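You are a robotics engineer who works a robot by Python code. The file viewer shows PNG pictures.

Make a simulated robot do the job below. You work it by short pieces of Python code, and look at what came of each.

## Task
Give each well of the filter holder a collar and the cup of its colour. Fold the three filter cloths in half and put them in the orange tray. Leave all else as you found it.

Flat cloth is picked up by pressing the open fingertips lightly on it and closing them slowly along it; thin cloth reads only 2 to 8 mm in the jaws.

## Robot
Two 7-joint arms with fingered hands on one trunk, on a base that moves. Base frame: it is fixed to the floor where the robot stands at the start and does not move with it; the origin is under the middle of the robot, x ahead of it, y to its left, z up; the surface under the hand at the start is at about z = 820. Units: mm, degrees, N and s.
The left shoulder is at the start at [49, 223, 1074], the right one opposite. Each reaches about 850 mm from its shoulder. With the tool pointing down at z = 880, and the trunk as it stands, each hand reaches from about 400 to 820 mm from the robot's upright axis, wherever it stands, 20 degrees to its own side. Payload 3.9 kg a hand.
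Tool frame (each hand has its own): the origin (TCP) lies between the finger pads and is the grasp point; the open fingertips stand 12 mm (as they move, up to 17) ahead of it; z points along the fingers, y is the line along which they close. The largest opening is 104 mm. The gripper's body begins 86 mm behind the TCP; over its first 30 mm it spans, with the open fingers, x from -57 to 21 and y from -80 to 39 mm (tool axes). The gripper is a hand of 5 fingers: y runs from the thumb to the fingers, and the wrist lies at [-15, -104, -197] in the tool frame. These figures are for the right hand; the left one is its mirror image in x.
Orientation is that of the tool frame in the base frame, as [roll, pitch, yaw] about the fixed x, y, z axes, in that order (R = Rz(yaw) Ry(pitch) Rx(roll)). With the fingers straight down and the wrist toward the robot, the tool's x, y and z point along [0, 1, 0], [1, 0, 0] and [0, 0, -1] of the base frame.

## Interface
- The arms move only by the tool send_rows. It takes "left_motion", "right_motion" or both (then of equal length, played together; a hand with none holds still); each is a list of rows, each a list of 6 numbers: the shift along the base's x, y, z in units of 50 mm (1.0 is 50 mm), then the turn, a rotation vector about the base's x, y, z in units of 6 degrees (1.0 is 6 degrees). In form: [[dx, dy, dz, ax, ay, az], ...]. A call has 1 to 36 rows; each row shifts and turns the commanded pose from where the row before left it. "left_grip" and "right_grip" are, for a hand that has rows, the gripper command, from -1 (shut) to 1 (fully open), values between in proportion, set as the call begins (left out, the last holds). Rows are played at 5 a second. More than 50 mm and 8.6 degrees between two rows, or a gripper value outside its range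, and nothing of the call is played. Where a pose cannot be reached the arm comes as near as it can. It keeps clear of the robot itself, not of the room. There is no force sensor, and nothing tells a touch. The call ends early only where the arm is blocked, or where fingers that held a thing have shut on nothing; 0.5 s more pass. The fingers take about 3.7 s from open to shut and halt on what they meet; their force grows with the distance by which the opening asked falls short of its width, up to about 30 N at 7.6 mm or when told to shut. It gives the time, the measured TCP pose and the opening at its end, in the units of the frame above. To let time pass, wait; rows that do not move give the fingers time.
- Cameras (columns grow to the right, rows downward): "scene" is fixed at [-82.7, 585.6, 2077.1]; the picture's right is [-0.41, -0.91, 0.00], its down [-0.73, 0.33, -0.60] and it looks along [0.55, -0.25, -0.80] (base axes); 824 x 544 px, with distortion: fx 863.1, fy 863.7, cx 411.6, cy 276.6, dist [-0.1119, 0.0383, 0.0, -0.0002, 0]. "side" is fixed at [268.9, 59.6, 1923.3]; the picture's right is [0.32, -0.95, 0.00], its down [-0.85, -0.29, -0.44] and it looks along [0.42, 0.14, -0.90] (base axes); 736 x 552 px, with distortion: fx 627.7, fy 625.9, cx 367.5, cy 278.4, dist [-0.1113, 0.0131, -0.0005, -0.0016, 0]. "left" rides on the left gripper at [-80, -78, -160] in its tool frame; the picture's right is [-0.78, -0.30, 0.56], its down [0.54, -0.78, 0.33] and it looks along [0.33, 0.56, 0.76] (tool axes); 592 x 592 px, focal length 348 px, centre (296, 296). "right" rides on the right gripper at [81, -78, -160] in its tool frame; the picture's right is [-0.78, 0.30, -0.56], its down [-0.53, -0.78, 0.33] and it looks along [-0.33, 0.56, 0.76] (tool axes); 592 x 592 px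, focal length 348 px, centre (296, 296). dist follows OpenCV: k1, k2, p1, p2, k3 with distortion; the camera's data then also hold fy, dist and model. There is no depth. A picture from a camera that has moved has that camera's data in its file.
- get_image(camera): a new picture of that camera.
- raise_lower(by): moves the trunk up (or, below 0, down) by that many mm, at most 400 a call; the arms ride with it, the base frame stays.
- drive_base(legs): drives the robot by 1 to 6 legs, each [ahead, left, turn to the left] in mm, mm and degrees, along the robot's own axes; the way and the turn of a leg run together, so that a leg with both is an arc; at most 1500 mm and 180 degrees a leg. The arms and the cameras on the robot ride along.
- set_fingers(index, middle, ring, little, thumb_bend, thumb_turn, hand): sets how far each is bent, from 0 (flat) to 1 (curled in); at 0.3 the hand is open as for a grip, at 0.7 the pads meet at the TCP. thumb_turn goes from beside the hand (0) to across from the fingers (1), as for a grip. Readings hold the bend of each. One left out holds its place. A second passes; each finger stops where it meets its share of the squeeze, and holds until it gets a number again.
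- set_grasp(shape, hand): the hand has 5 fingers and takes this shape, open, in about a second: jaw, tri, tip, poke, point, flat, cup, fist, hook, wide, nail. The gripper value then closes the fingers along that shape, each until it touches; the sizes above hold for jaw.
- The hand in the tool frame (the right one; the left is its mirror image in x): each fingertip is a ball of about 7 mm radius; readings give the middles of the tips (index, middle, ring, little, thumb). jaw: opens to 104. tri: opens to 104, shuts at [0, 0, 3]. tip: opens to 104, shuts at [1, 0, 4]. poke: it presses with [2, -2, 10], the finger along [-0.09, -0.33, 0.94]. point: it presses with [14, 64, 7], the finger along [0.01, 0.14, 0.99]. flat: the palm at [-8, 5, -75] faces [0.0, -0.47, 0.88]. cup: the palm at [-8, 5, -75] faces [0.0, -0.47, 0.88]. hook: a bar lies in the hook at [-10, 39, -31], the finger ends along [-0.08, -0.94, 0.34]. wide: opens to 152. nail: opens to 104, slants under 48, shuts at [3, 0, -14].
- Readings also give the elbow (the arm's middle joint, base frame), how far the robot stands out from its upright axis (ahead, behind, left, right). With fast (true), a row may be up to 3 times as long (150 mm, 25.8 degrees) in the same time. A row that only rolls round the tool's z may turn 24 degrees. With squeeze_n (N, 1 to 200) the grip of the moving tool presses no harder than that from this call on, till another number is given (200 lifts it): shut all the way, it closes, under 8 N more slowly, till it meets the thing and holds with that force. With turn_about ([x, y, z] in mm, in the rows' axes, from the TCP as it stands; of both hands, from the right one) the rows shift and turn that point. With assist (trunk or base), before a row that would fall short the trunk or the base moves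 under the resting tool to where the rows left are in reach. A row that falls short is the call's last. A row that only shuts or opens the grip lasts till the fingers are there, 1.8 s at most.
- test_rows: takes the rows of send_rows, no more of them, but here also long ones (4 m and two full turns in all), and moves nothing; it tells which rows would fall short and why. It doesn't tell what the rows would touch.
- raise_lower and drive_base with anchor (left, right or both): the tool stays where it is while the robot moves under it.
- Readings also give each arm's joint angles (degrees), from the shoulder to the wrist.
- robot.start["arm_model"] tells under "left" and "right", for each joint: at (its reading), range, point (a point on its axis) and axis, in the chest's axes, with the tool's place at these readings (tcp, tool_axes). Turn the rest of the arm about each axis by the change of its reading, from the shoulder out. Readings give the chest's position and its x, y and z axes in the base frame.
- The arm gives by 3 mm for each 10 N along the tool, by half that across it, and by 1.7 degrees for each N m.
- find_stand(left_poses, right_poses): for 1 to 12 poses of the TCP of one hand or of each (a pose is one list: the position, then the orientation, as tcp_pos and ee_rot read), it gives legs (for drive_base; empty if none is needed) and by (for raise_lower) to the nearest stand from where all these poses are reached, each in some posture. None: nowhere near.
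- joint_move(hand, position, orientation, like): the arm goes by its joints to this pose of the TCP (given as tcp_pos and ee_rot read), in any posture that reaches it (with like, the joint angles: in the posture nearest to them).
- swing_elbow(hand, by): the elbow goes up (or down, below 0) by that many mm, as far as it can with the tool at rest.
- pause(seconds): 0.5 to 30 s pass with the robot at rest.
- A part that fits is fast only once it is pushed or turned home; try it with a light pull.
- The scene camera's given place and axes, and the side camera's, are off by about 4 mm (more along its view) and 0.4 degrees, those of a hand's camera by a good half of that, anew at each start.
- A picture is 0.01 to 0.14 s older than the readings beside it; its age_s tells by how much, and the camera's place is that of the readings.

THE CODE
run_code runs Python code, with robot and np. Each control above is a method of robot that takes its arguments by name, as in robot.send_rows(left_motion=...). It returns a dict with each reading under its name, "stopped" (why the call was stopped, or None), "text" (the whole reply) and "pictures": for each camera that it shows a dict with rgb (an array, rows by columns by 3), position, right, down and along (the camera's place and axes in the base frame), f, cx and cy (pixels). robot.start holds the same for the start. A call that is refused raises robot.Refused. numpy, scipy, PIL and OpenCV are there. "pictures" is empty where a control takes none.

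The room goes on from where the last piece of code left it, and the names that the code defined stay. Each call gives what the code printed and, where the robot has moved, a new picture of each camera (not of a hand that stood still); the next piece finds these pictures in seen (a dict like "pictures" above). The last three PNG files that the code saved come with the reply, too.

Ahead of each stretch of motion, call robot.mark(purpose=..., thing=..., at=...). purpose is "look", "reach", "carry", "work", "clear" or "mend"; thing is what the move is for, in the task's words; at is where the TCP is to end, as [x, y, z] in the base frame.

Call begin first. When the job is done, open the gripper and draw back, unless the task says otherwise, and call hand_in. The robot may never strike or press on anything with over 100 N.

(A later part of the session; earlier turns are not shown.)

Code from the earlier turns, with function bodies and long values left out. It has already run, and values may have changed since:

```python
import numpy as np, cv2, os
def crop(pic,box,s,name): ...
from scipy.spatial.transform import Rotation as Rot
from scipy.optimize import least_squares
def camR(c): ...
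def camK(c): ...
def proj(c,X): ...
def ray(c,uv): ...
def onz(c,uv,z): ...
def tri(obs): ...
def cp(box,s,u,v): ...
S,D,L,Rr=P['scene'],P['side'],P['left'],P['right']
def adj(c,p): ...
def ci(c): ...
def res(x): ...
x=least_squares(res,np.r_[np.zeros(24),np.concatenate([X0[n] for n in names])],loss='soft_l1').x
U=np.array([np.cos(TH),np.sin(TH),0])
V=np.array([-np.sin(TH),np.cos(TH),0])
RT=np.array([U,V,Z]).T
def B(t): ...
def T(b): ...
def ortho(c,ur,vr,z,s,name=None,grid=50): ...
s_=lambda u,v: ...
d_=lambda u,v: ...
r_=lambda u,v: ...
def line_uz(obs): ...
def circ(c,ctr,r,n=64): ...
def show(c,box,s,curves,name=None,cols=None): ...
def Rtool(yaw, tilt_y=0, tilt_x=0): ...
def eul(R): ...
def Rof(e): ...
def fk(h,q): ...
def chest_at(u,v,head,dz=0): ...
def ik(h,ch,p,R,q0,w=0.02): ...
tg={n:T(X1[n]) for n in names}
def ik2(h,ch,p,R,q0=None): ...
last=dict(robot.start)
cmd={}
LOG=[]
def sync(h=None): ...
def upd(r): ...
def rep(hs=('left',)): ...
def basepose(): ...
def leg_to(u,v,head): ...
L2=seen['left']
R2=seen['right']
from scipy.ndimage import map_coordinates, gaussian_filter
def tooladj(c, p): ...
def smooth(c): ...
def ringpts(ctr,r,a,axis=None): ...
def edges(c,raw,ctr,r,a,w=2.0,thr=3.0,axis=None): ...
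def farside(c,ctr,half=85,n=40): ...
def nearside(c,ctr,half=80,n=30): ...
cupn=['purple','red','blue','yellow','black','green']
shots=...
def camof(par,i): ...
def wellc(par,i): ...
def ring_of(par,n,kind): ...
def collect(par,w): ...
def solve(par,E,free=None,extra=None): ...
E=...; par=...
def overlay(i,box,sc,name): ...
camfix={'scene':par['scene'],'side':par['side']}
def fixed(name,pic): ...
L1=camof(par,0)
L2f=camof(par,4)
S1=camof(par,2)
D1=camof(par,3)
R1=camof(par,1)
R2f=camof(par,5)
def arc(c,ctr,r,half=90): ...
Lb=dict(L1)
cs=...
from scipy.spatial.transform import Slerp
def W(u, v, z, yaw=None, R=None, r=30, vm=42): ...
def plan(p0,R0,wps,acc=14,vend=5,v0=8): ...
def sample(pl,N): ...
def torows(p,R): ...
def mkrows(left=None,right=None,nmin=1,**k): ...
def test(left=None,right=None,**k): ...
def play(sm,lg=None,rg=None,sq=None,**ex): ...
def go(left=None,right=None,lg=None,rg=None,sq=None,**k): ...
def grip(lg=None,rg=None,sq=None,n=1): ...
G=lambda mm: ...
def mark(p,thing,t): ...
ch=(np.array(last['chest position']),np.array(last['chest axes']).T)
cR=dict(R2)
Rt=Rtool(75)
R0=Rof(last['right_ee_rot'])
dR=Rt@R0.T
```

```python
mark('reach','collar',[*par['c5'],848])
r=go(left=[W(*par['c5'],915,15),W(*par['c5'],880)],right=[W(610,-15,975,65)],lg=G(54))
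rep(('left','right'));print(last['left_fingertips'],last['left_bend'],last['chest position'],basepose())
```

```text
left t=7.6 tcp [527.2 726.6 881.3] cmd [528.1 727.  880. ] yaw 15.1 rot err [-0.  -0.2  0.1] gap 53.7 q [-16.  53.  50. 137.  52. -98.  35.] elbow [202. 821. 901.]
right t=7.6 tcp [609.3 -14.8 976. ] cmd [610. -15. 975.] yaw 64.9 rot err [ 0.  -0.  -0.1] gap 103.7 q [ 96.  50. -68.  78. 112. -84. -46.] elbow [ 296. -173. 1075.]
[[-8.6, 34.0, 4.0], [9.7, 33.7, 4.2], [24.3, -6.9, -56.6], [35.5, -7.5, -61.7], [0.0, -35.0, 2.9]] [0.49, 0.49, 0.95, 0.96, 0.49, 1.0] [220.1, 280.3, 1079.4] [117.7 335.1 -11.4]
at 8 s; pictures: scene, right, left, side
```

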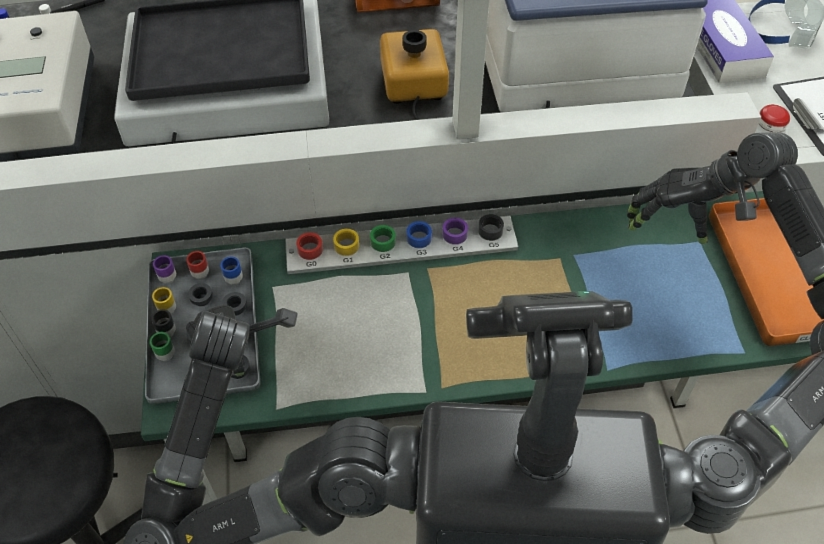

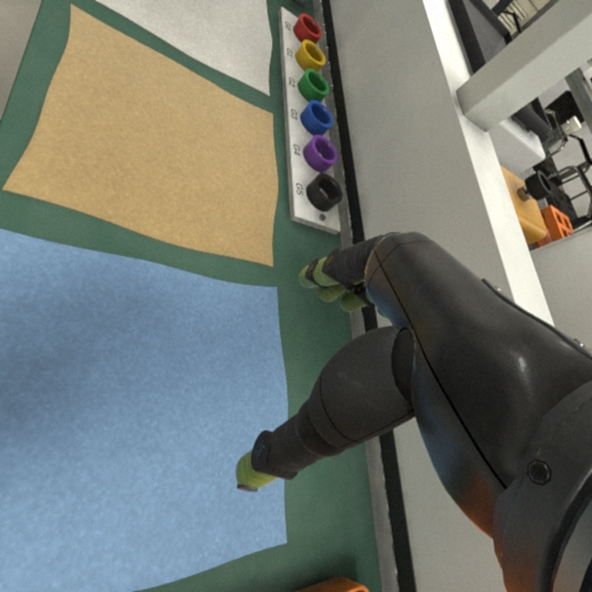

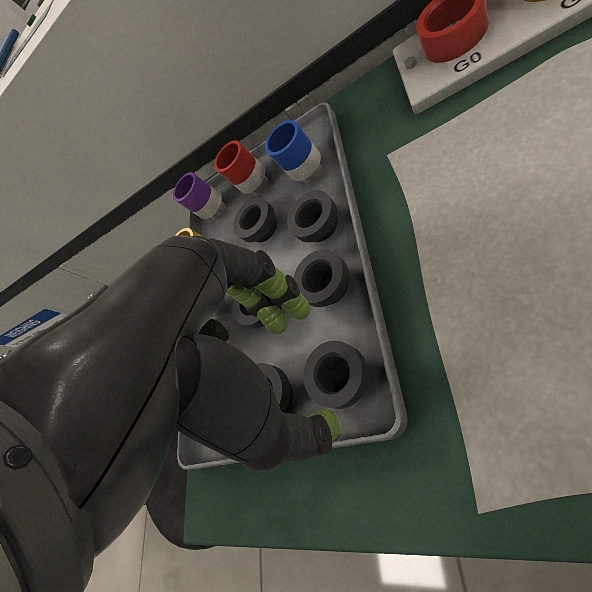

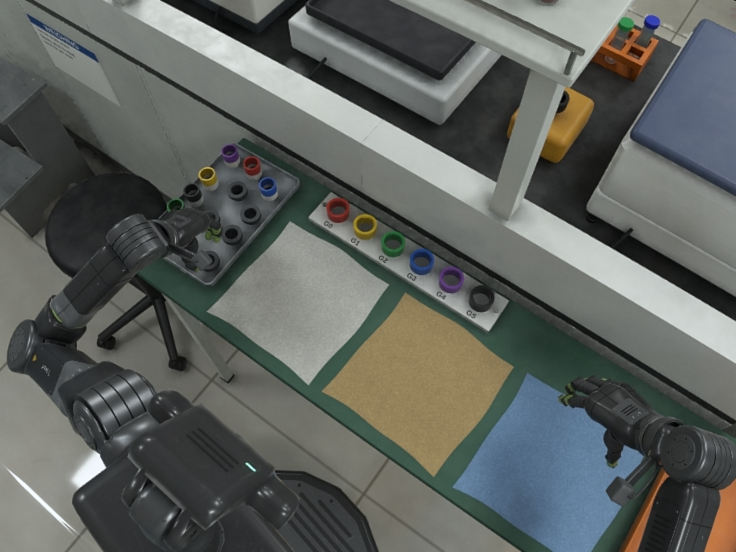

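```python
def addshot(k,pic,ns):
    shots.append((k,pic,ns)); par['pose%d'%(len(shots)-1)]=np.zeros(6)
L3=seen['left'];R3=seen['right']
addshot('left',L3,['w0','purple','red','blue','c0','c1','c5']);addshot('right',R3,['w%d'%i for i in range(6)])
wr1=par['wr'].copy()
for w in (1.6,1.2):
    E=collect(par,w); par,s=solve(par,E,extra=lambda p,cs:[np.array([p['wr'][1]-18])])
np.set_printoptions(precision=2)
for k,v in par.items(): print(k,v)
np.set_printoptions(precision=1)
def tipcurves(c,h='left',idx=range(5)):
    out=[];R=Rof(last[h+'_ee_rot']);p=np.array(last[h+'_tcp_pos'])
    for i in idx:
        X=p+R@np.array(last[h+'_fingertips'][i]); d=X-c['position'];d/=np.linalg.norm(d)
        a=np.cross(d,[0,0,1.]);a/=np.linalg.norm(a);b=np.cross(d,a);t=np.linspace(0,2*np.pi,40)
        out.append(proj(c,X+7*(np.cos(t)[:,None]*a+np.sin(t)[:,None]*b)))
    return out
c=fixed('left',L3)
show(c,(200,170,420,470),4.2,tipcurves(c)+[circ(c,B([*par[n],par['cz'][0]]),r_) for n in('c5','c3','c1') for r_ in(21,13)],'a.png')
crop(seen['scene'],(610,120,800,260),6,'b.png');crop(seen['side'],(550,350,736,520),6,'c.png')
```

```text
he_left [ 1.42 -1.79 -0.09 -0.23 -0.02 -0.07]
he_right [-2.07  1.23 -2.49 -0.11 -0.02 -0.02]
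scene [-0.79 -0.27  0.33  0.07 -0.05 -0.3 ]
side [ 2.15  1.07 -1.01  0.09  0.05 -0.15]
well [767.58 589.17  67.96  -0.25 853.08]
wr [23.12 18.   22.43]
cz [844.79  20.92  12.95]
uz [872.43  13.39]
purple [739.95 852.33]
red [741.82 792.53]
blue [720.64 731.49]
yellow [668.02 850.27]
black [620.55 849.7 ]
green [573.66 850.48]
c0 [685.58 789.75]
c1 [657.56 729.23]
c2 [600.68 790.83]
c3 [599.37 728.67]
c4 [525.97 786.5 ]
c5 [527.54 726.81]
pose0 [ 0.01 -0.09 -0.02  0.03  0.01 -0.03]
pose1 [-0.06 -0.06 -0.17 -0.02  0.03 -0.02]
pose2 [ 0.  0.  0.  0.  0. -0.]
pose3 [-0. -0. -0.  0.  0. -0.]
pose4 [-0.18  0.14 -0.09 -0.01  0.02  0.04]
pose5 [ 0.04  0.1   0.05  0.01 -0.01  0.  ]
pose6 [ 0.27 -0.07  0.1  -0.01 -0.01  0.01]
pose7 [-0.1  -0.03  0.14  0.02 -0.01  0.01]
at 8 s; pictures: a.png, b.png, c.png
```

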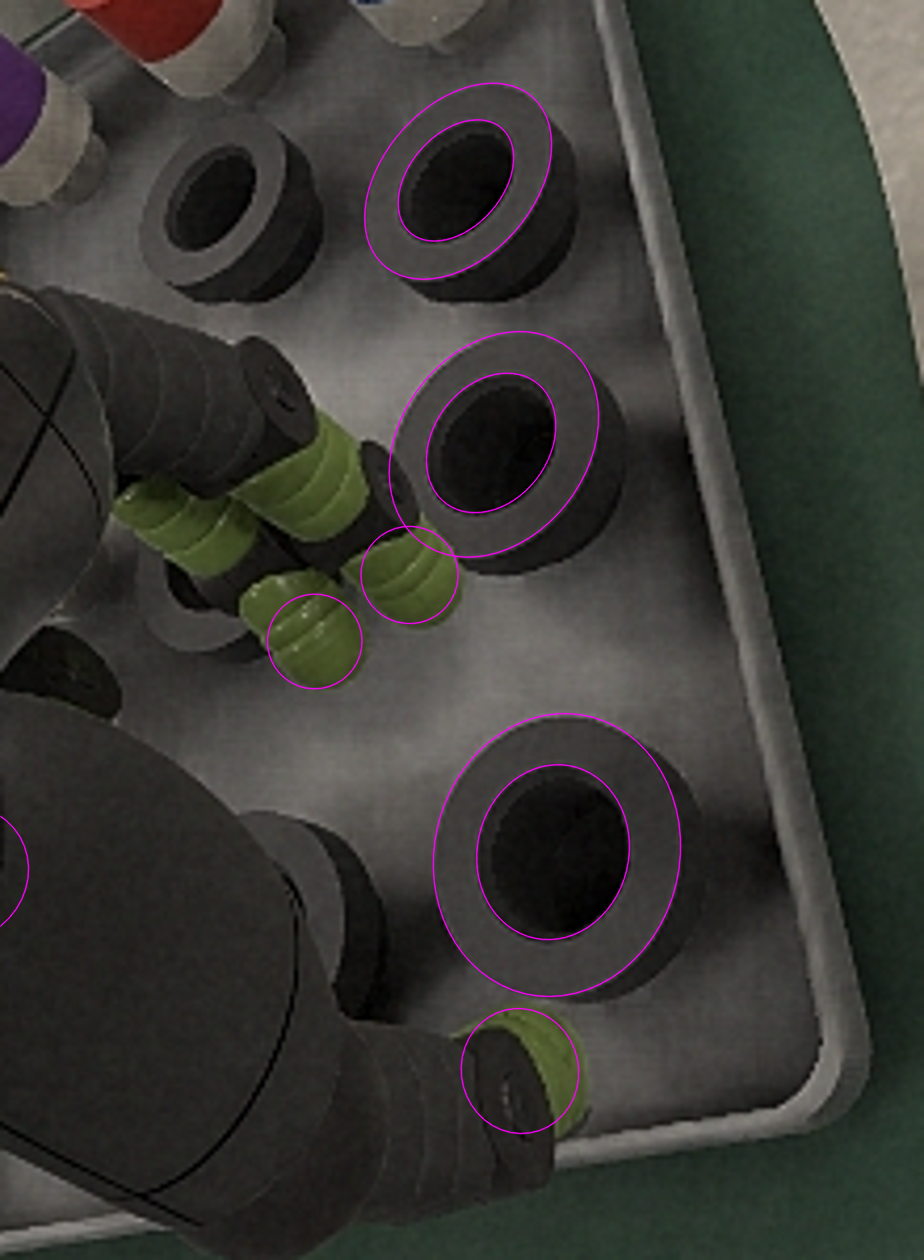

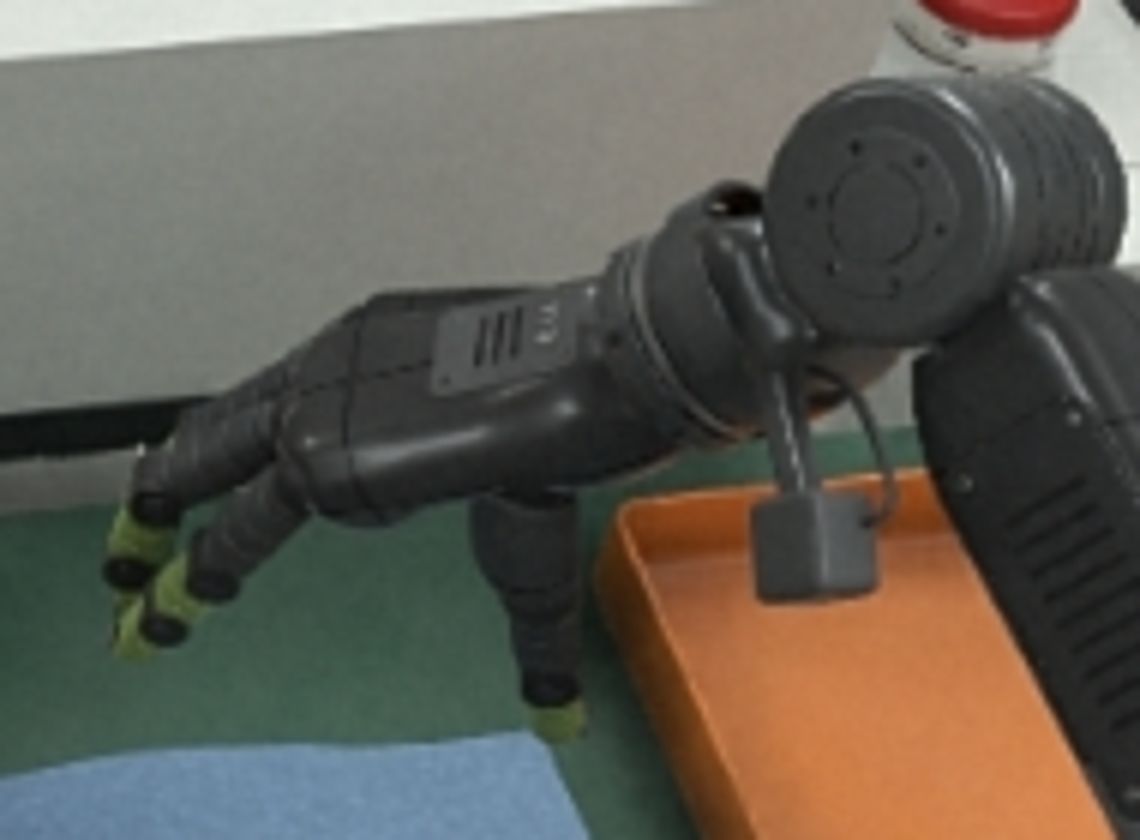

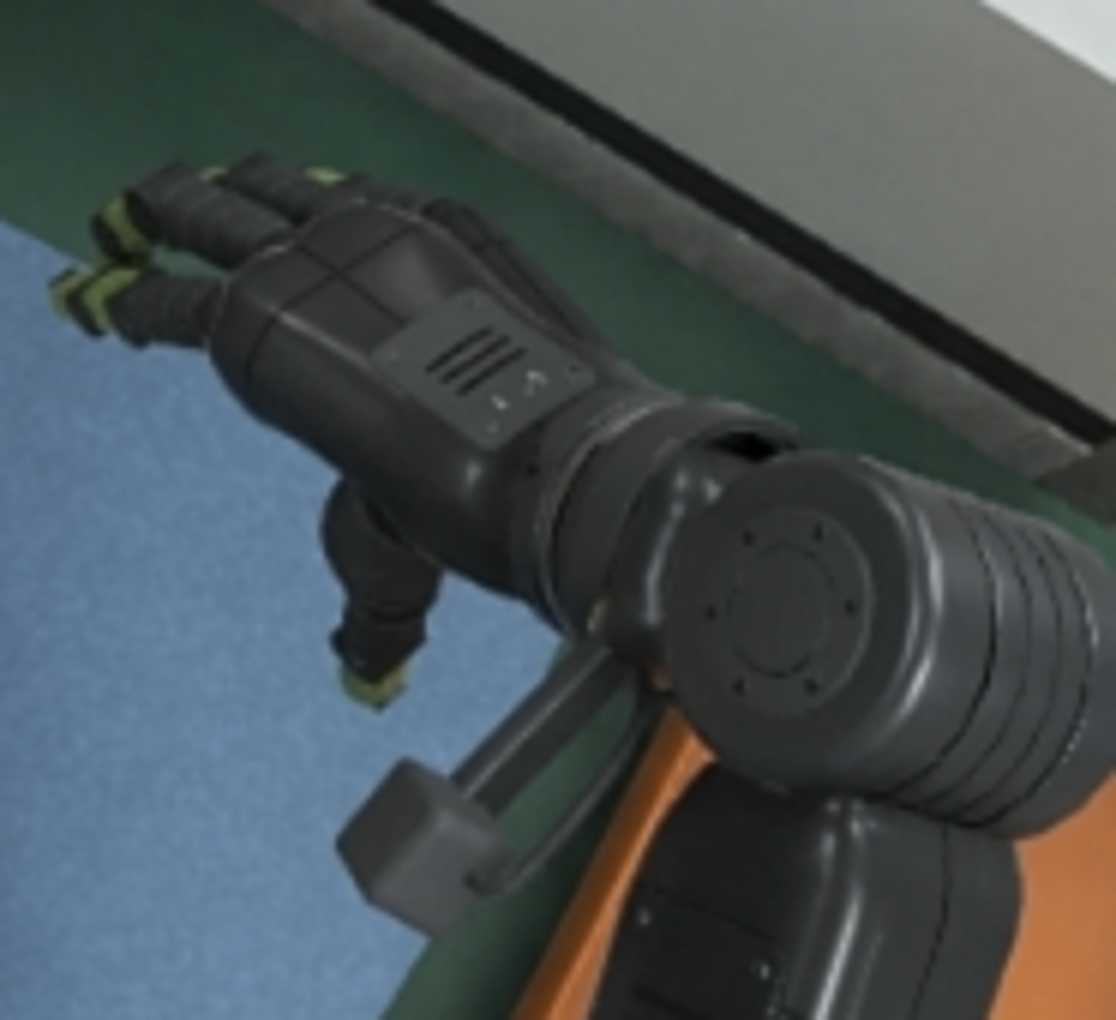

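```python
def intool(c,h,st=None):
    st=last if st is None else st
    R=Rof(st[h+'_ee_rot']);p=np.array(st[h+'_tcp_pos'])
    c2=dict(c);c2['position']=R.T@(c['position']-p)
    for k in('right','down','along'): c2[k]=R.T@c[k]
    return c2
ct=intool(c,'left')
def onx(ct,uv,x):
    v=ray(ct,uv)[0];return ct['position']+v*(x-ct['position'][0])/v[0]
for n,uv,xx in [('iPIP',(280,395),-17),('iDIP',(392,490),-16),('thumbIP',(507,1100),-10)]:
    print(n,onx(ct,cp((200,170),4.2,*uv),xx))
# right hand, open, from the two fixed cameras
Sf=fixed('scene',seen['scene']);Df=fixed('side',seen['side'])
st_=intool(Sf,'right');dt_=intool(Df,'right')
for n,uv,xx in [('iPIP',(213,582),15),('iDIP',(163,630),14),('mPIP',(153,507),-3),('mDIP',(127,572),-4),('tIP',(550,690),10)]:
    print(n,onx(st_,cp((610,120),6,*uv),xx))
R3f=fixed('right',R3)
print('black top',line_uz([(S1,cp((240,0),3.5,560,737)),(L2f,cp((350,10),5,600,340)),(R2f,cp((0,130),4.5,700,262)),(R1,cp((200,0),3.5,250,485)),(c,(330,61))]))
print(T(onz(R3f,(395,380),822)),T(onz(R3f,(411,540),853)),T(onz(R3f,(399,540),823)))
print('top edge',line_uz([(S1,cp((240,0),3.5,560,521)),(R3f,(440,60)),(D1,cp((300,0),3.3,400,575))]))
crop(R3,(260,0,480,260),5,'a.png')
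```

```text
iPIP [-17.   42.9 -32.5]
iDIP [-16.   39.2  -7.8]
thumbIP [-10.  -43.4 -21.6]
iPIP [ 15.   44.  -35.4]
iDIP [ 14.   52.9 -10.8]
mPIP [ -3.   64.2 -40.1]
mDIP [ -4.   65.8 -11.2]
tIP [ 10.  -52.9 -18.5]
black top (array([837.5, 836.6]), array([ 1.7, -1.8,  1.1, -3.5,  2.6]))
[873.7   1.1 822. ] [ 822.7 -163.   853. ] [ 837.8 -171.   823. ]
top edge (array([ 835.6, 1002.9]), array([ 1.9, -0.7, -1.3]))
at 8 s; pictures: a.png
```

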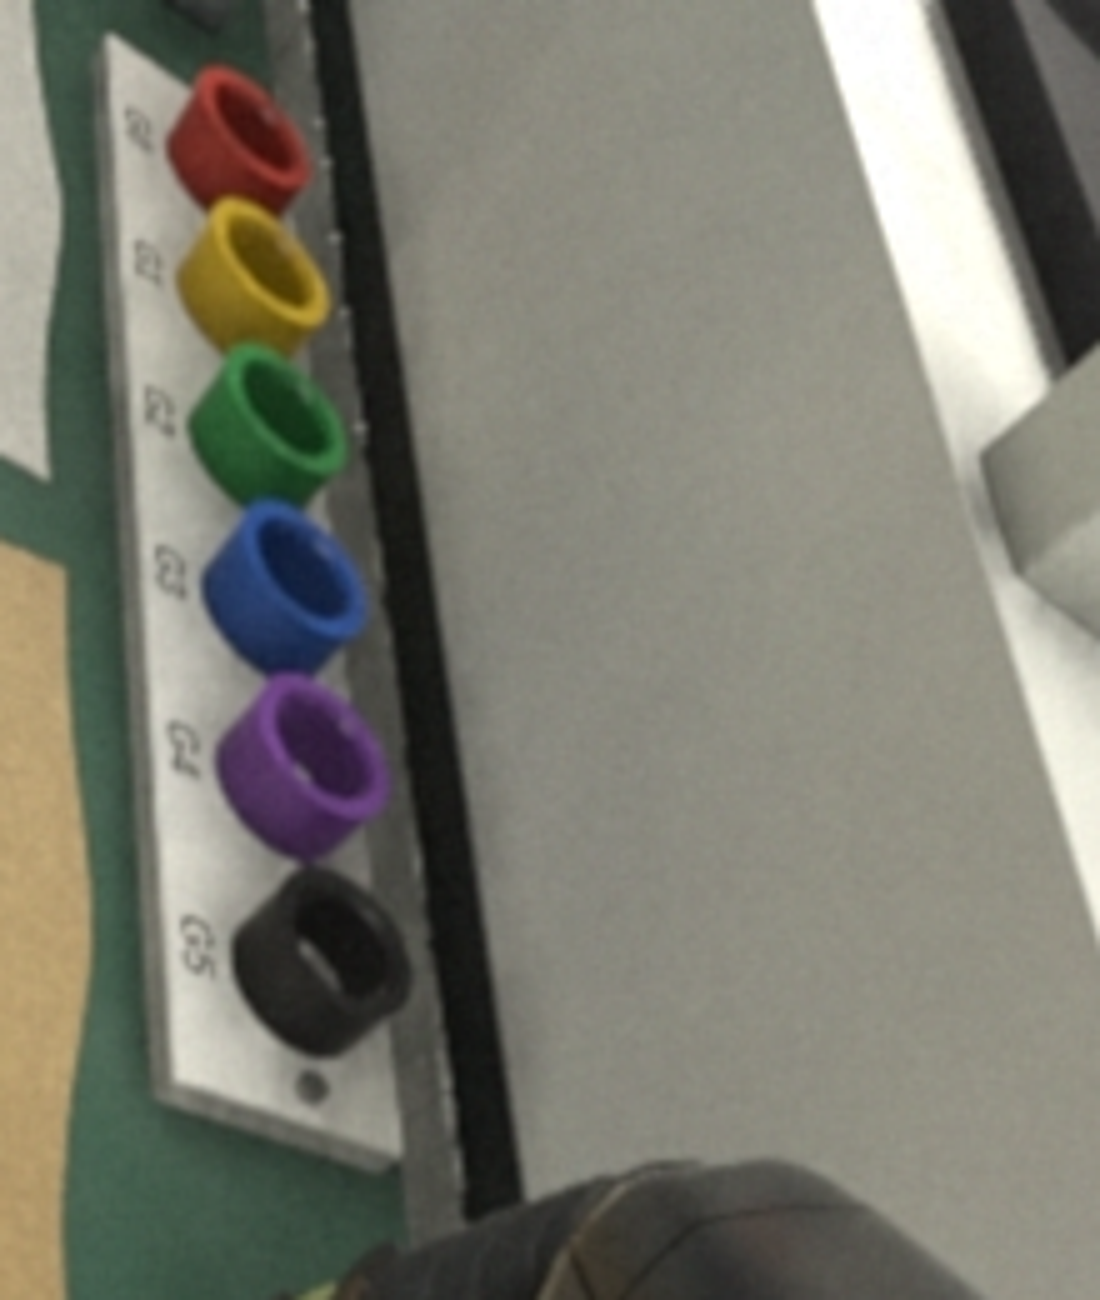

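```python
sync()
go(left=[W(*par['c5'],844.4,15,vm=20)]); rep()
grip(lg=-1,sq=15); rep(); print(last['left_fingertips'])
```

```text
left t=8.6 tcp [528.3 726.5 844.7] cmd [527.5 726.8 844.4] yaw 15.0 rot err [-0. -0. -0.] gap 53.2 q [-19.  49.  46. 136.  47. -93.  33.] elbow [182. 810. 885.]
left t=10.1 tcp [527.7 726.4 844.3] cmd [527.5 726.8 844.4] yaw 15.0 rot err [-0. -0. -0.] gap 31.6 q [-19.  49.  46. 136.  47. -93.  33.] elbow [181. 809. 885.]
[[-9.6, 19.8, 2.7], [7.7, 21.1, 3.4], [25.1, -6.6, -61.4], [36.2, -7.3, -65.8], [-0.1, -22.6, 1.6]]
at 10 s; pictures: scene, left, side
```

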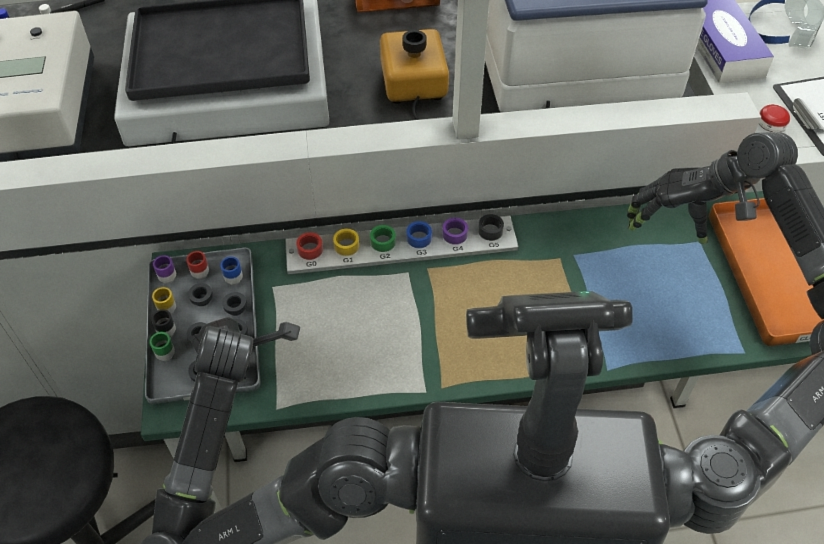

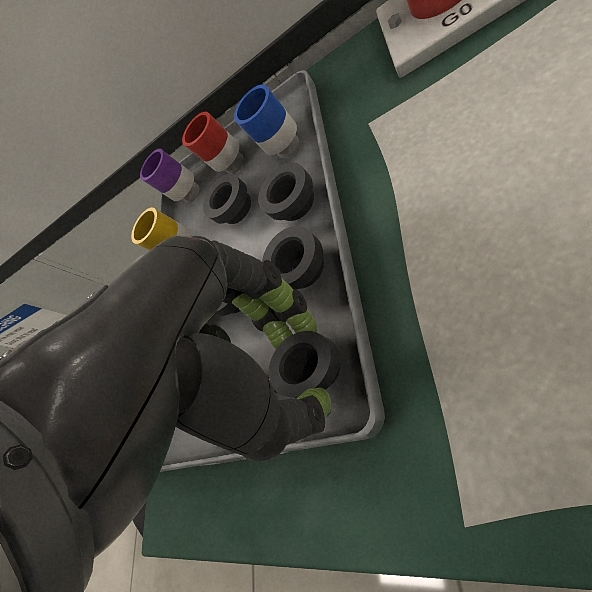

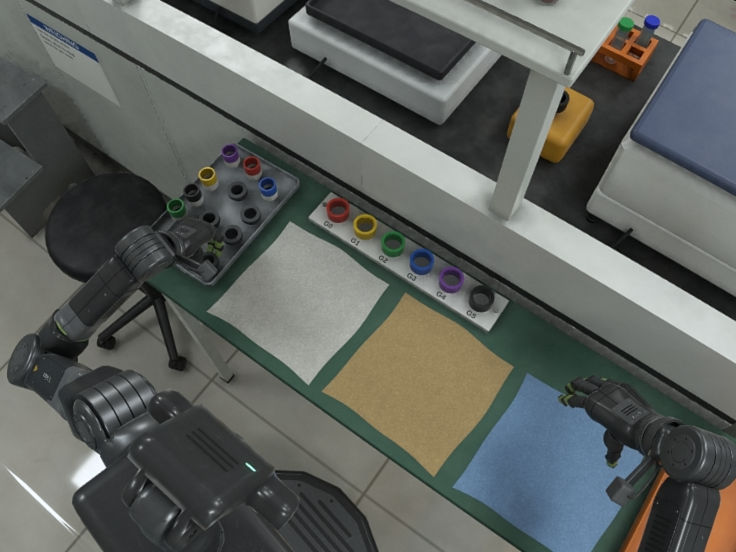

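```python
L4=seen['left'];c=fixed('left',L4)
def bright(c,g=0.65,k=290):
    c=dict(c);c['rgb']=np.clip((c['rgb']/255.)**g*k,0,255).astype(np.uint8);return c
p=B([*par['c5'],844.8])
show(bright(c),(240,290,370,440),8,tipcurves(c,idx=[0,1,4])+[circ(c,p,21),circ(c,p,13),arc(c,p-[0,0,10],21)],'a.png')
show(bright(c),(240,290,370,440),8,[],'b.png');print(last['left_bend'])
```

```text
[0.6, 0.6, 0.99, 1.0, 0.56, 1.0]
at 10 s; pictures: a.png, b.png
```

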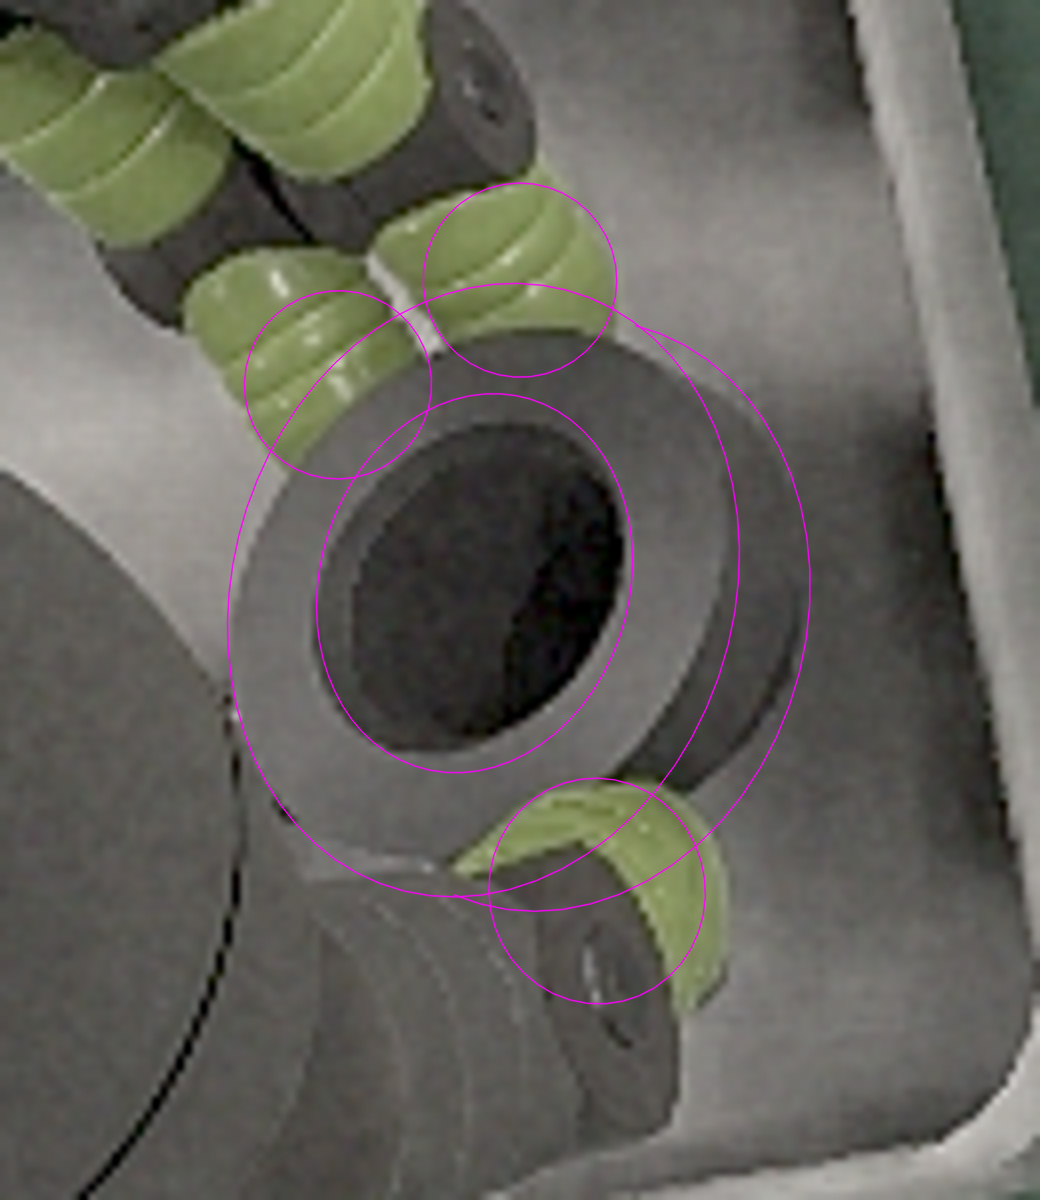

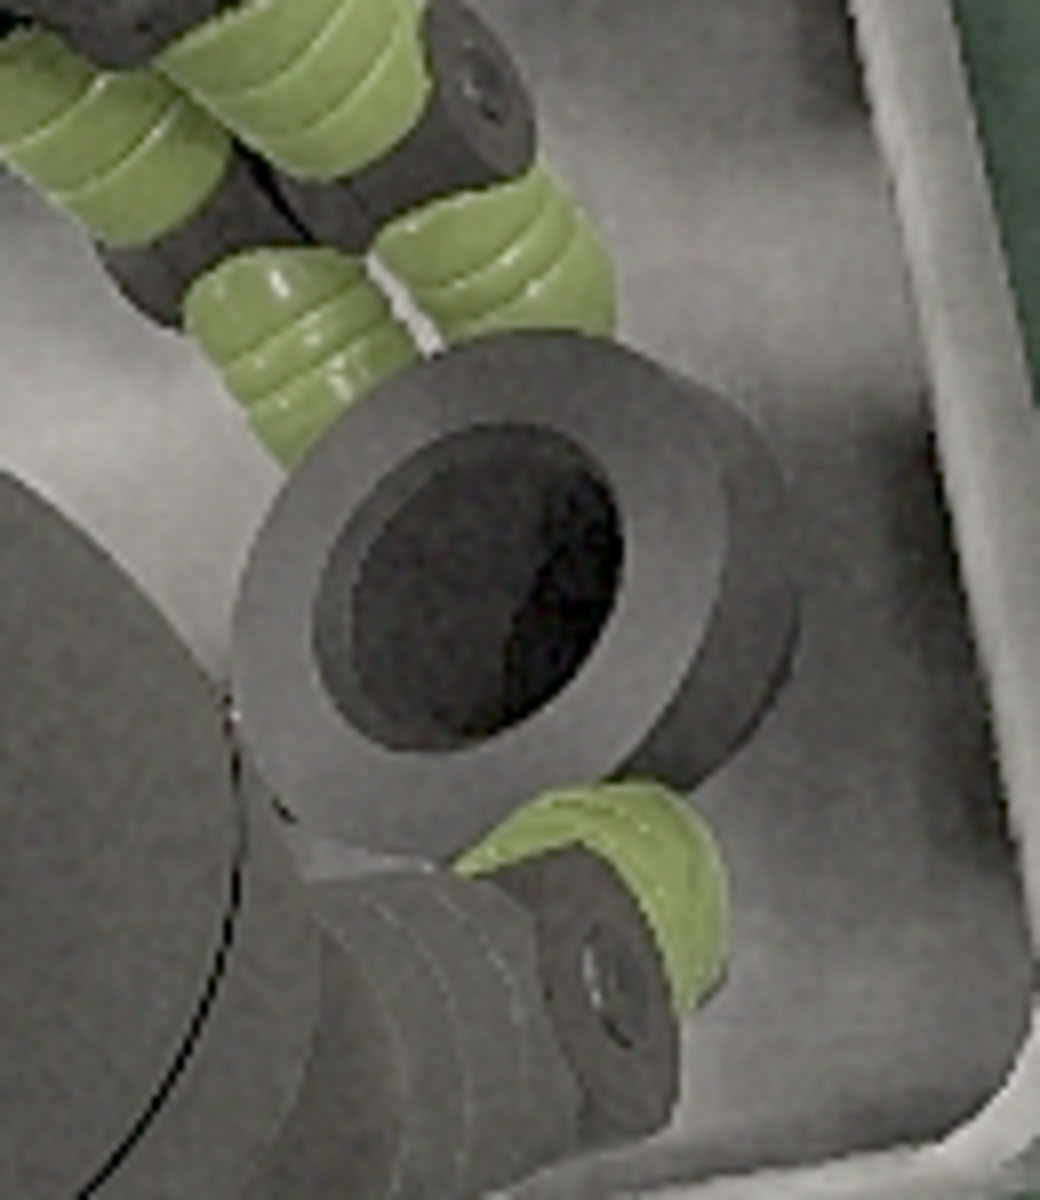

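```python
def axisR(a,b): return Rot.from_rotvec(np.radians(a)*U+np.radians(b)*V).as_matrix()
def fit_click(c,rings,x0):
    # rings: list of (radius, depth below top, pixel points)
    aa=np.linspace(0,2*np.pi,720)
    def f(x):
        A=axisR(x[3],x[4]);r=[]
        for rad,dz,pts in rings:
            q=proj(c,ringpts(B(x[:3])-A[:,2]*dz,rad,aa,A))
            for p in pts:
                k=np.argmin(((q-p)**2).sum(1));t=q[(k+1)%719]-q[(k-1)%719];t/=np.linalg.norm(t)
                r.append(np.cross(t,p-q[k]))
        return np.array(r)
    s=least_squares(f,x0,diff_step=None,x_scale=1.0);return s.x,np.std(s.fun)
k=lambda l:[cp((240,290),8,*p) for p in l]
xx,e=fit_click(c,[(13,0,k([(500,421),(560,430),(615,490),(624,560),(590,660),(520,728),(420,752),(345,720),(313,640),(335,545),(410,457)])),
 (21,0,k([(540,328),(450,347),(350,402),(280,485),(235,620),(723,520),(700,650),(630,752)])),(21,10,k([(797,620),(770,710),(710,775)]))],np.r_[par['c5'],844.8,0,10])
A=axisR(xx[3],xx[4]);print(xx,e)
Rt=Rof(last['left_ee_rot']);pt=np.array(last['left_tcp_pos'])
print('centre in tool',Rt.T@(B(xx[:3])-pt),'axis in tool',(Rt.T@A[:,2]).round(2))
for t in last['left_fingertips']:
    d=A.T@(pt+Rt@np.array(t)-B(xx[:3]));print(np.hypot(d[0],d[1]).round(1),d[2].round(1))
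aa=np.linspace(0,2*np.pi,80)
show(bright(c),(240,290,370,440),8,[proj(c,ringpts(B(xx[:3])-A[:,2]*dz,r_,aa,A)) for r_,dz in[(21,0),(13,0),(21,10),(11,2),(11,22)]],'a.png');
```

```text
[530.3 732.5 836.1   3.3  13.7] 0.5607094300508596
centre in tool [5.2 4.1 8.2] axis in tool [-0.1  0.2 -1. ]
19.7 10.4
15.9 8.0
37.3 62.9
47.3 65.7
28.0 1.3
at 10 s; pictures: a.png
```

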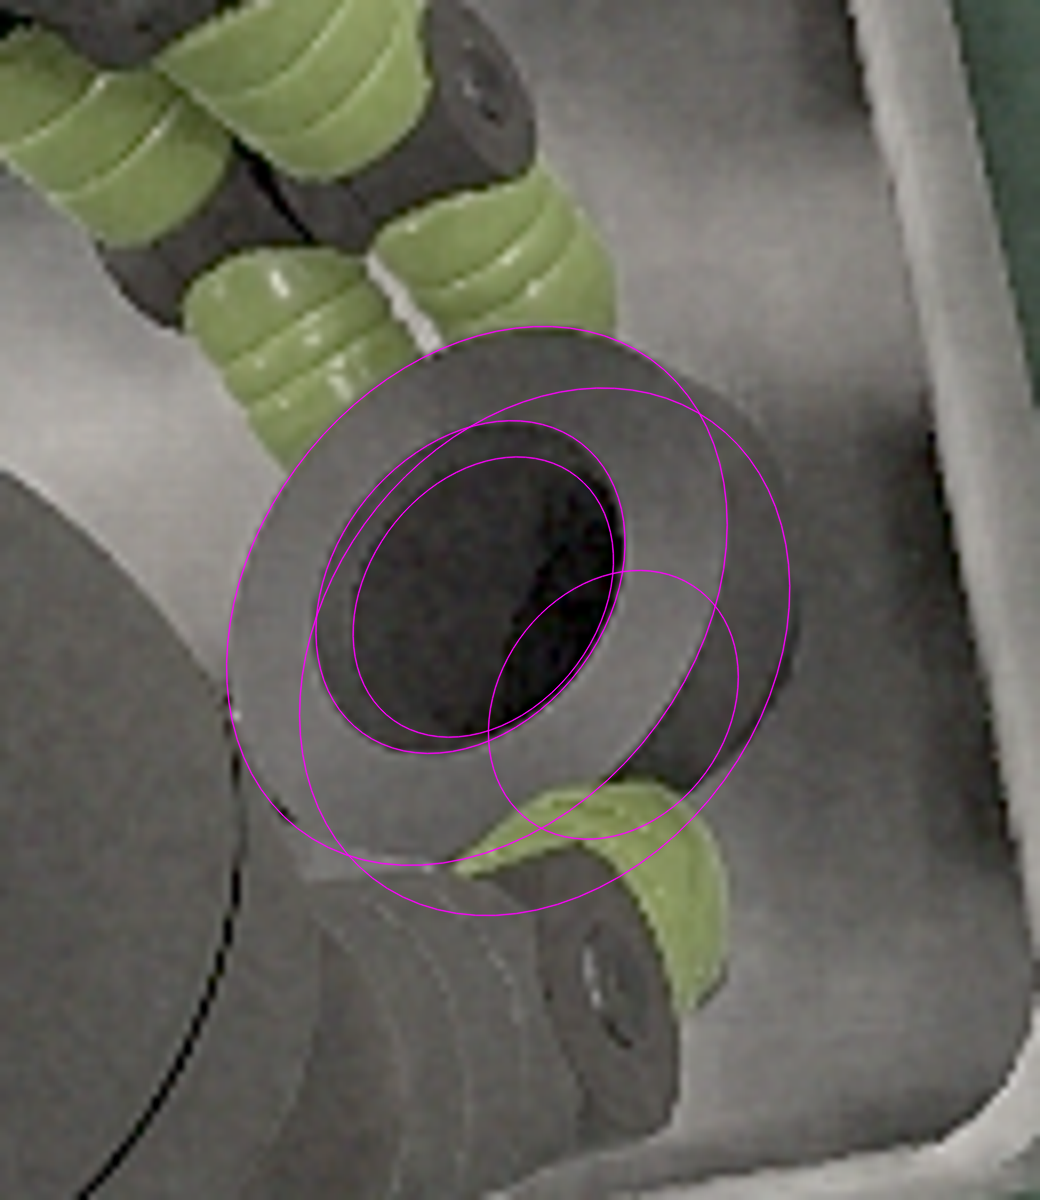

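```python
ct=intool(c,'left')
rings=[(13,0,k([(500,421),(560,430),(615,490),(624,560),(590,660),(520,728),(420,752),(345,720),(313,640),(335,545),(410,457)])),
 (21,0,k([(540,328),(450,347),(350,402),(280,485),(235,620),(723,520),(700,650),(630,752)])),(21,10,k([(797,620),(770,710),(710,775)]))]
for rad,dz,pts in rings:
    v=ray(ct,pts);X=ct['position']+v*((-0.4+dz-ct['position'][2])/v[:,2])[:,None];print(rad,dz);print(np.c_[X[:,:2],np.hypot(X[:,0],X[:,1]),np.degrees(np.arctan2(X[:,1],X[:,0]))])
```

```text
13 0
[[  -5.8    9.1   10.8  122.5]
 [  -9.9    6.1   11.6  148.5]
 [ -12.2    0.1   12.2  179.7]
 [ -11.    -4.6   11.9 -157.1]
 [  -6.2   -9.6   11.4 -122.8]
 [   0.4  -11.3   11.3  -88. ]
 [   8.2   -9.2   12.3  -48.2]
 [  13.2   -4.4   13.9  -18.4]
 [  13.8    2.1   14.     8.8]
 [   9.8    7.7   12.4   38. ]
 [   1.8   10.5   10.6   80.2]]
21 0
[[ -11.2   13.7   17.7  129.2]
 [  -4.    16.3   16.8  103.9]
 [   5.1   16.9   17.7   73.4]
 [  12.7   14.2   19.1   48.2]
 [  19.6    6.7   20.7   19. ]
 [ -18.6   -5.8   19.5 -162.8]
 [ -13.8  -12.7   18.8 -137.3]
 [  -6.6  -16.4   17.7 -112. ]]
21 10
[[ -16.9  -10.2   19.8 -148.8]
 [ -12.7  -14.8   19.5 -130.7]
 [  -6.9  -16.7   18.1 -112.4]]
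at 10 s; pictures: none, as the robot has not moved
```

```python
grip(lg=-1,sq=5); rep(); print(last['left_fingertips'])
w5=wellc(par,5)
test(left=[W(*par['c5'],905,15,vm=25,r=35),W(w5[0],w5[1],915,25,r=25),W(w5[0],w5[1],882,25,vm=15)])
c=fixed('left',robot.get_image(camera='left')['pictures']['left'])
p=B([*par['c5'],844.8])
show(bright(c),(240,290,370,440),8,tipcurves(c,idx=[0,1,4])+[circ(c,p,21),circ(c,p,13),arc(c,p-[0,0,10],21)],'a.png');
```

```text
left t=10.9 tcp [527.7 726.4 844.3] cmd [527.5 726.8 844.4] yaw 15.0 rot err [-0. -0. -0.] gap 30.6 q [-19.  49.  46. 136.  47. -93.  33.] elbow [181. 809. 885.]
[[-7.8, 21.1, 3.6], [9.3, 20.3, 2.0], [24.8, -5.3, -64.1], [37.2, -6.7, -70.0], [-0.3, -22.4, 3.2]]
19 rows: every row is in reach
left fingertips at the last pose, as now bent (base frame): [[827.0, 9.0, 878.0], [825.0, 26.0, 879.0], [796.0, 38.0, 947.0], [795.0, 50.0, 952.0], [783.0, 11.0, 879.0]]
at 11 s; pictures: scene, side, a.png
```

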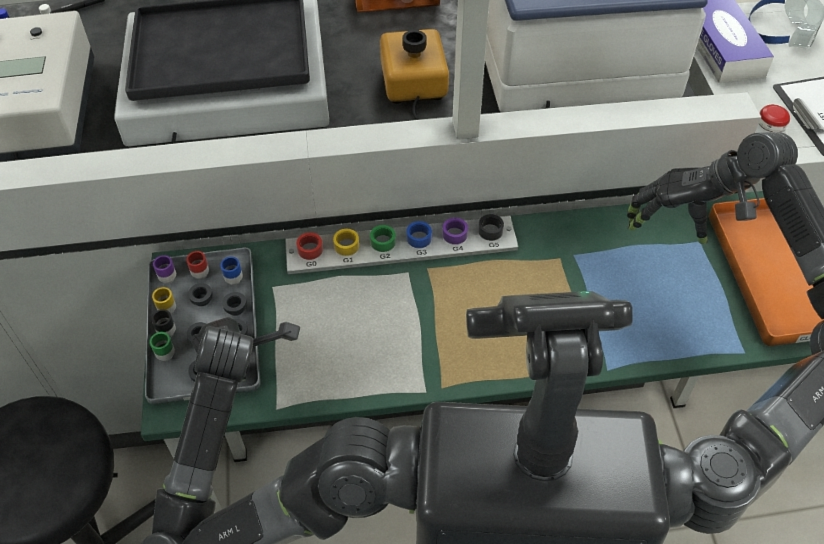

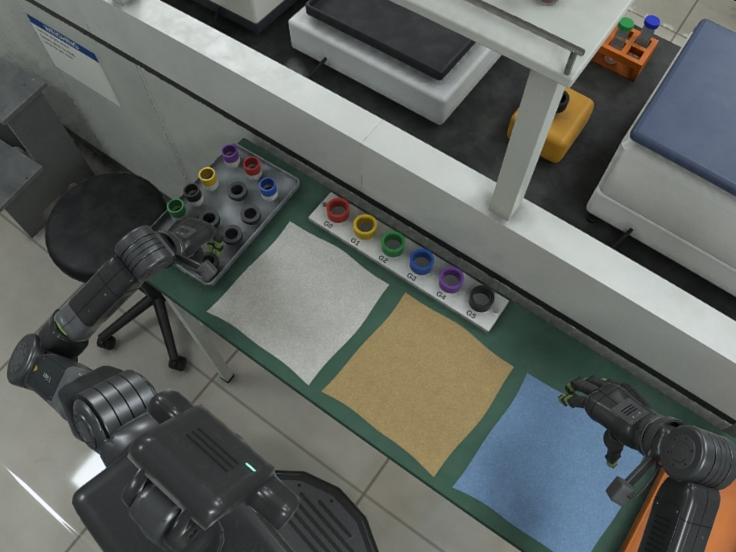

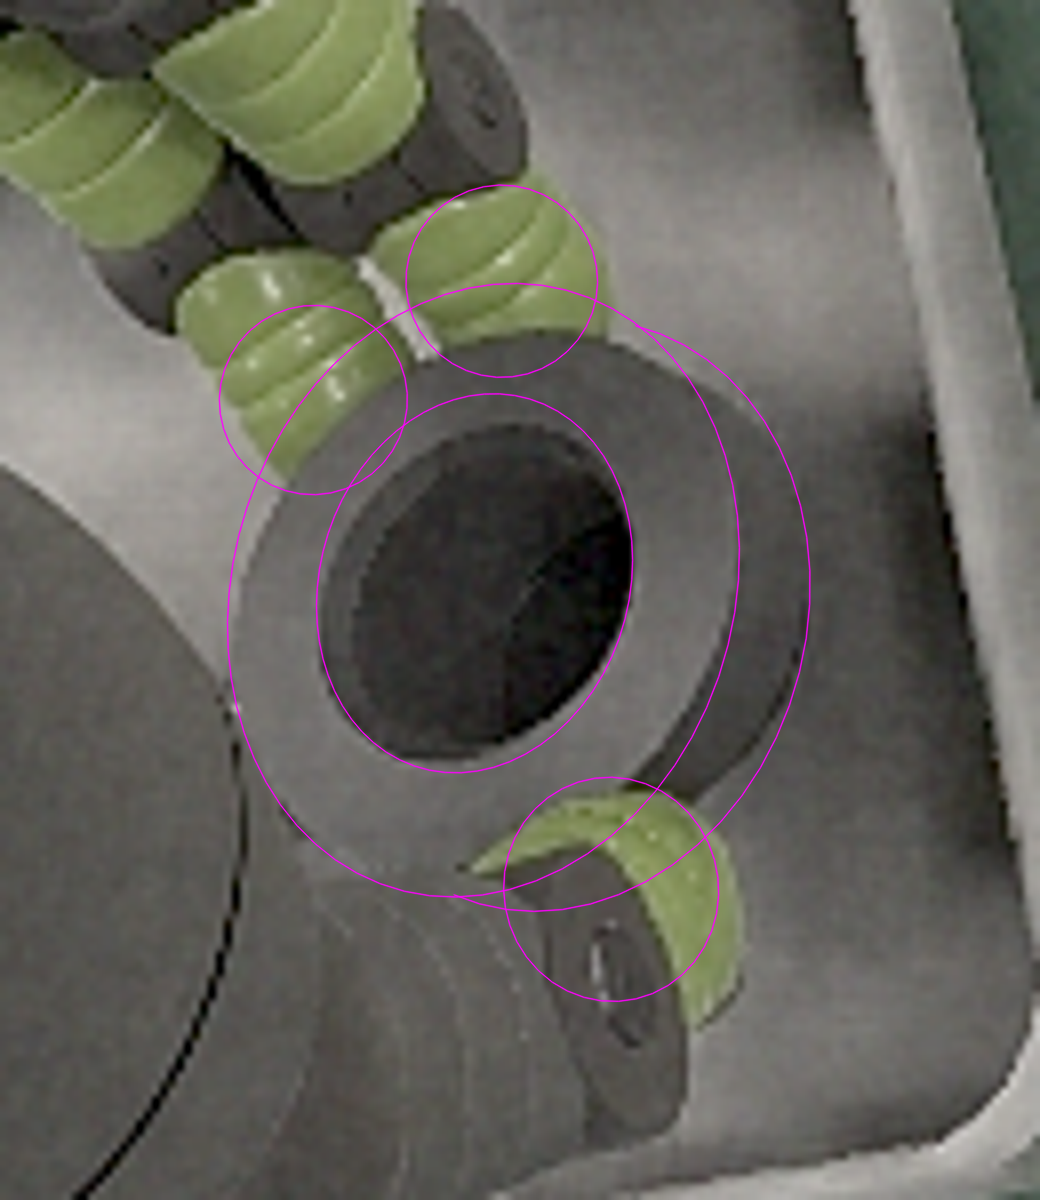

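```python
mark('carry','collar',[w5[0],w5[1],862])
go(left=[W(*par['c5'],905,15,vm=25,r=35),W(w5[0],w5[1],915,25,r=25),W(w5[0],w5[1],882,25,vm=15)]);rep();print(last['left_fingertips'],last['chest position'])
def inhand_view(name='a.png',extra=[],box=(230,280,400,470),s=6):
    c=fixed('left',robot.get_image(camera='left')['pictures']['left'])
    show(bright(c),box,s,extra(c) if callable(extra) else extra,name);return c
c=inhand_view(extra=lambda c:[circ(c,B(w5),23.1),circ(c,B(w5),18),arc(c,B(w5)-[0,0,22.5],23.1),circ(c,np.array(last['left_tcp_pos'])+[0,0,0.4],21),circ(c,np.array(last['left_tcp_pos'])+[0,0,0.4],13)])
c2=robot.get_image(camera='right')['pictures']['right'];crop(c2,(270,60,420,240),6,'b.png')
```

```text
left t=16.7 tcp [766.4 248.5 882.3] cmd [766.4 249.4 882. ] yaw 25.0 rot err [0.2 0.3 0. ] gap 31.5 q [ 94.   6. -81.  64.  45. -97.  89.] elbow [ 535.  492. 1053.]
[[-9.1, 21.3, 3.7], [8.4, 21.5, 4.4], [25.4, -4.2, -64.5], [37.4, -5.8, -69.4], [0.8, -24.0, 3.6]] [221.2, 277.4, 1079.3]
at 17 s; pictures: scene, left, side, a.png, b.png
```

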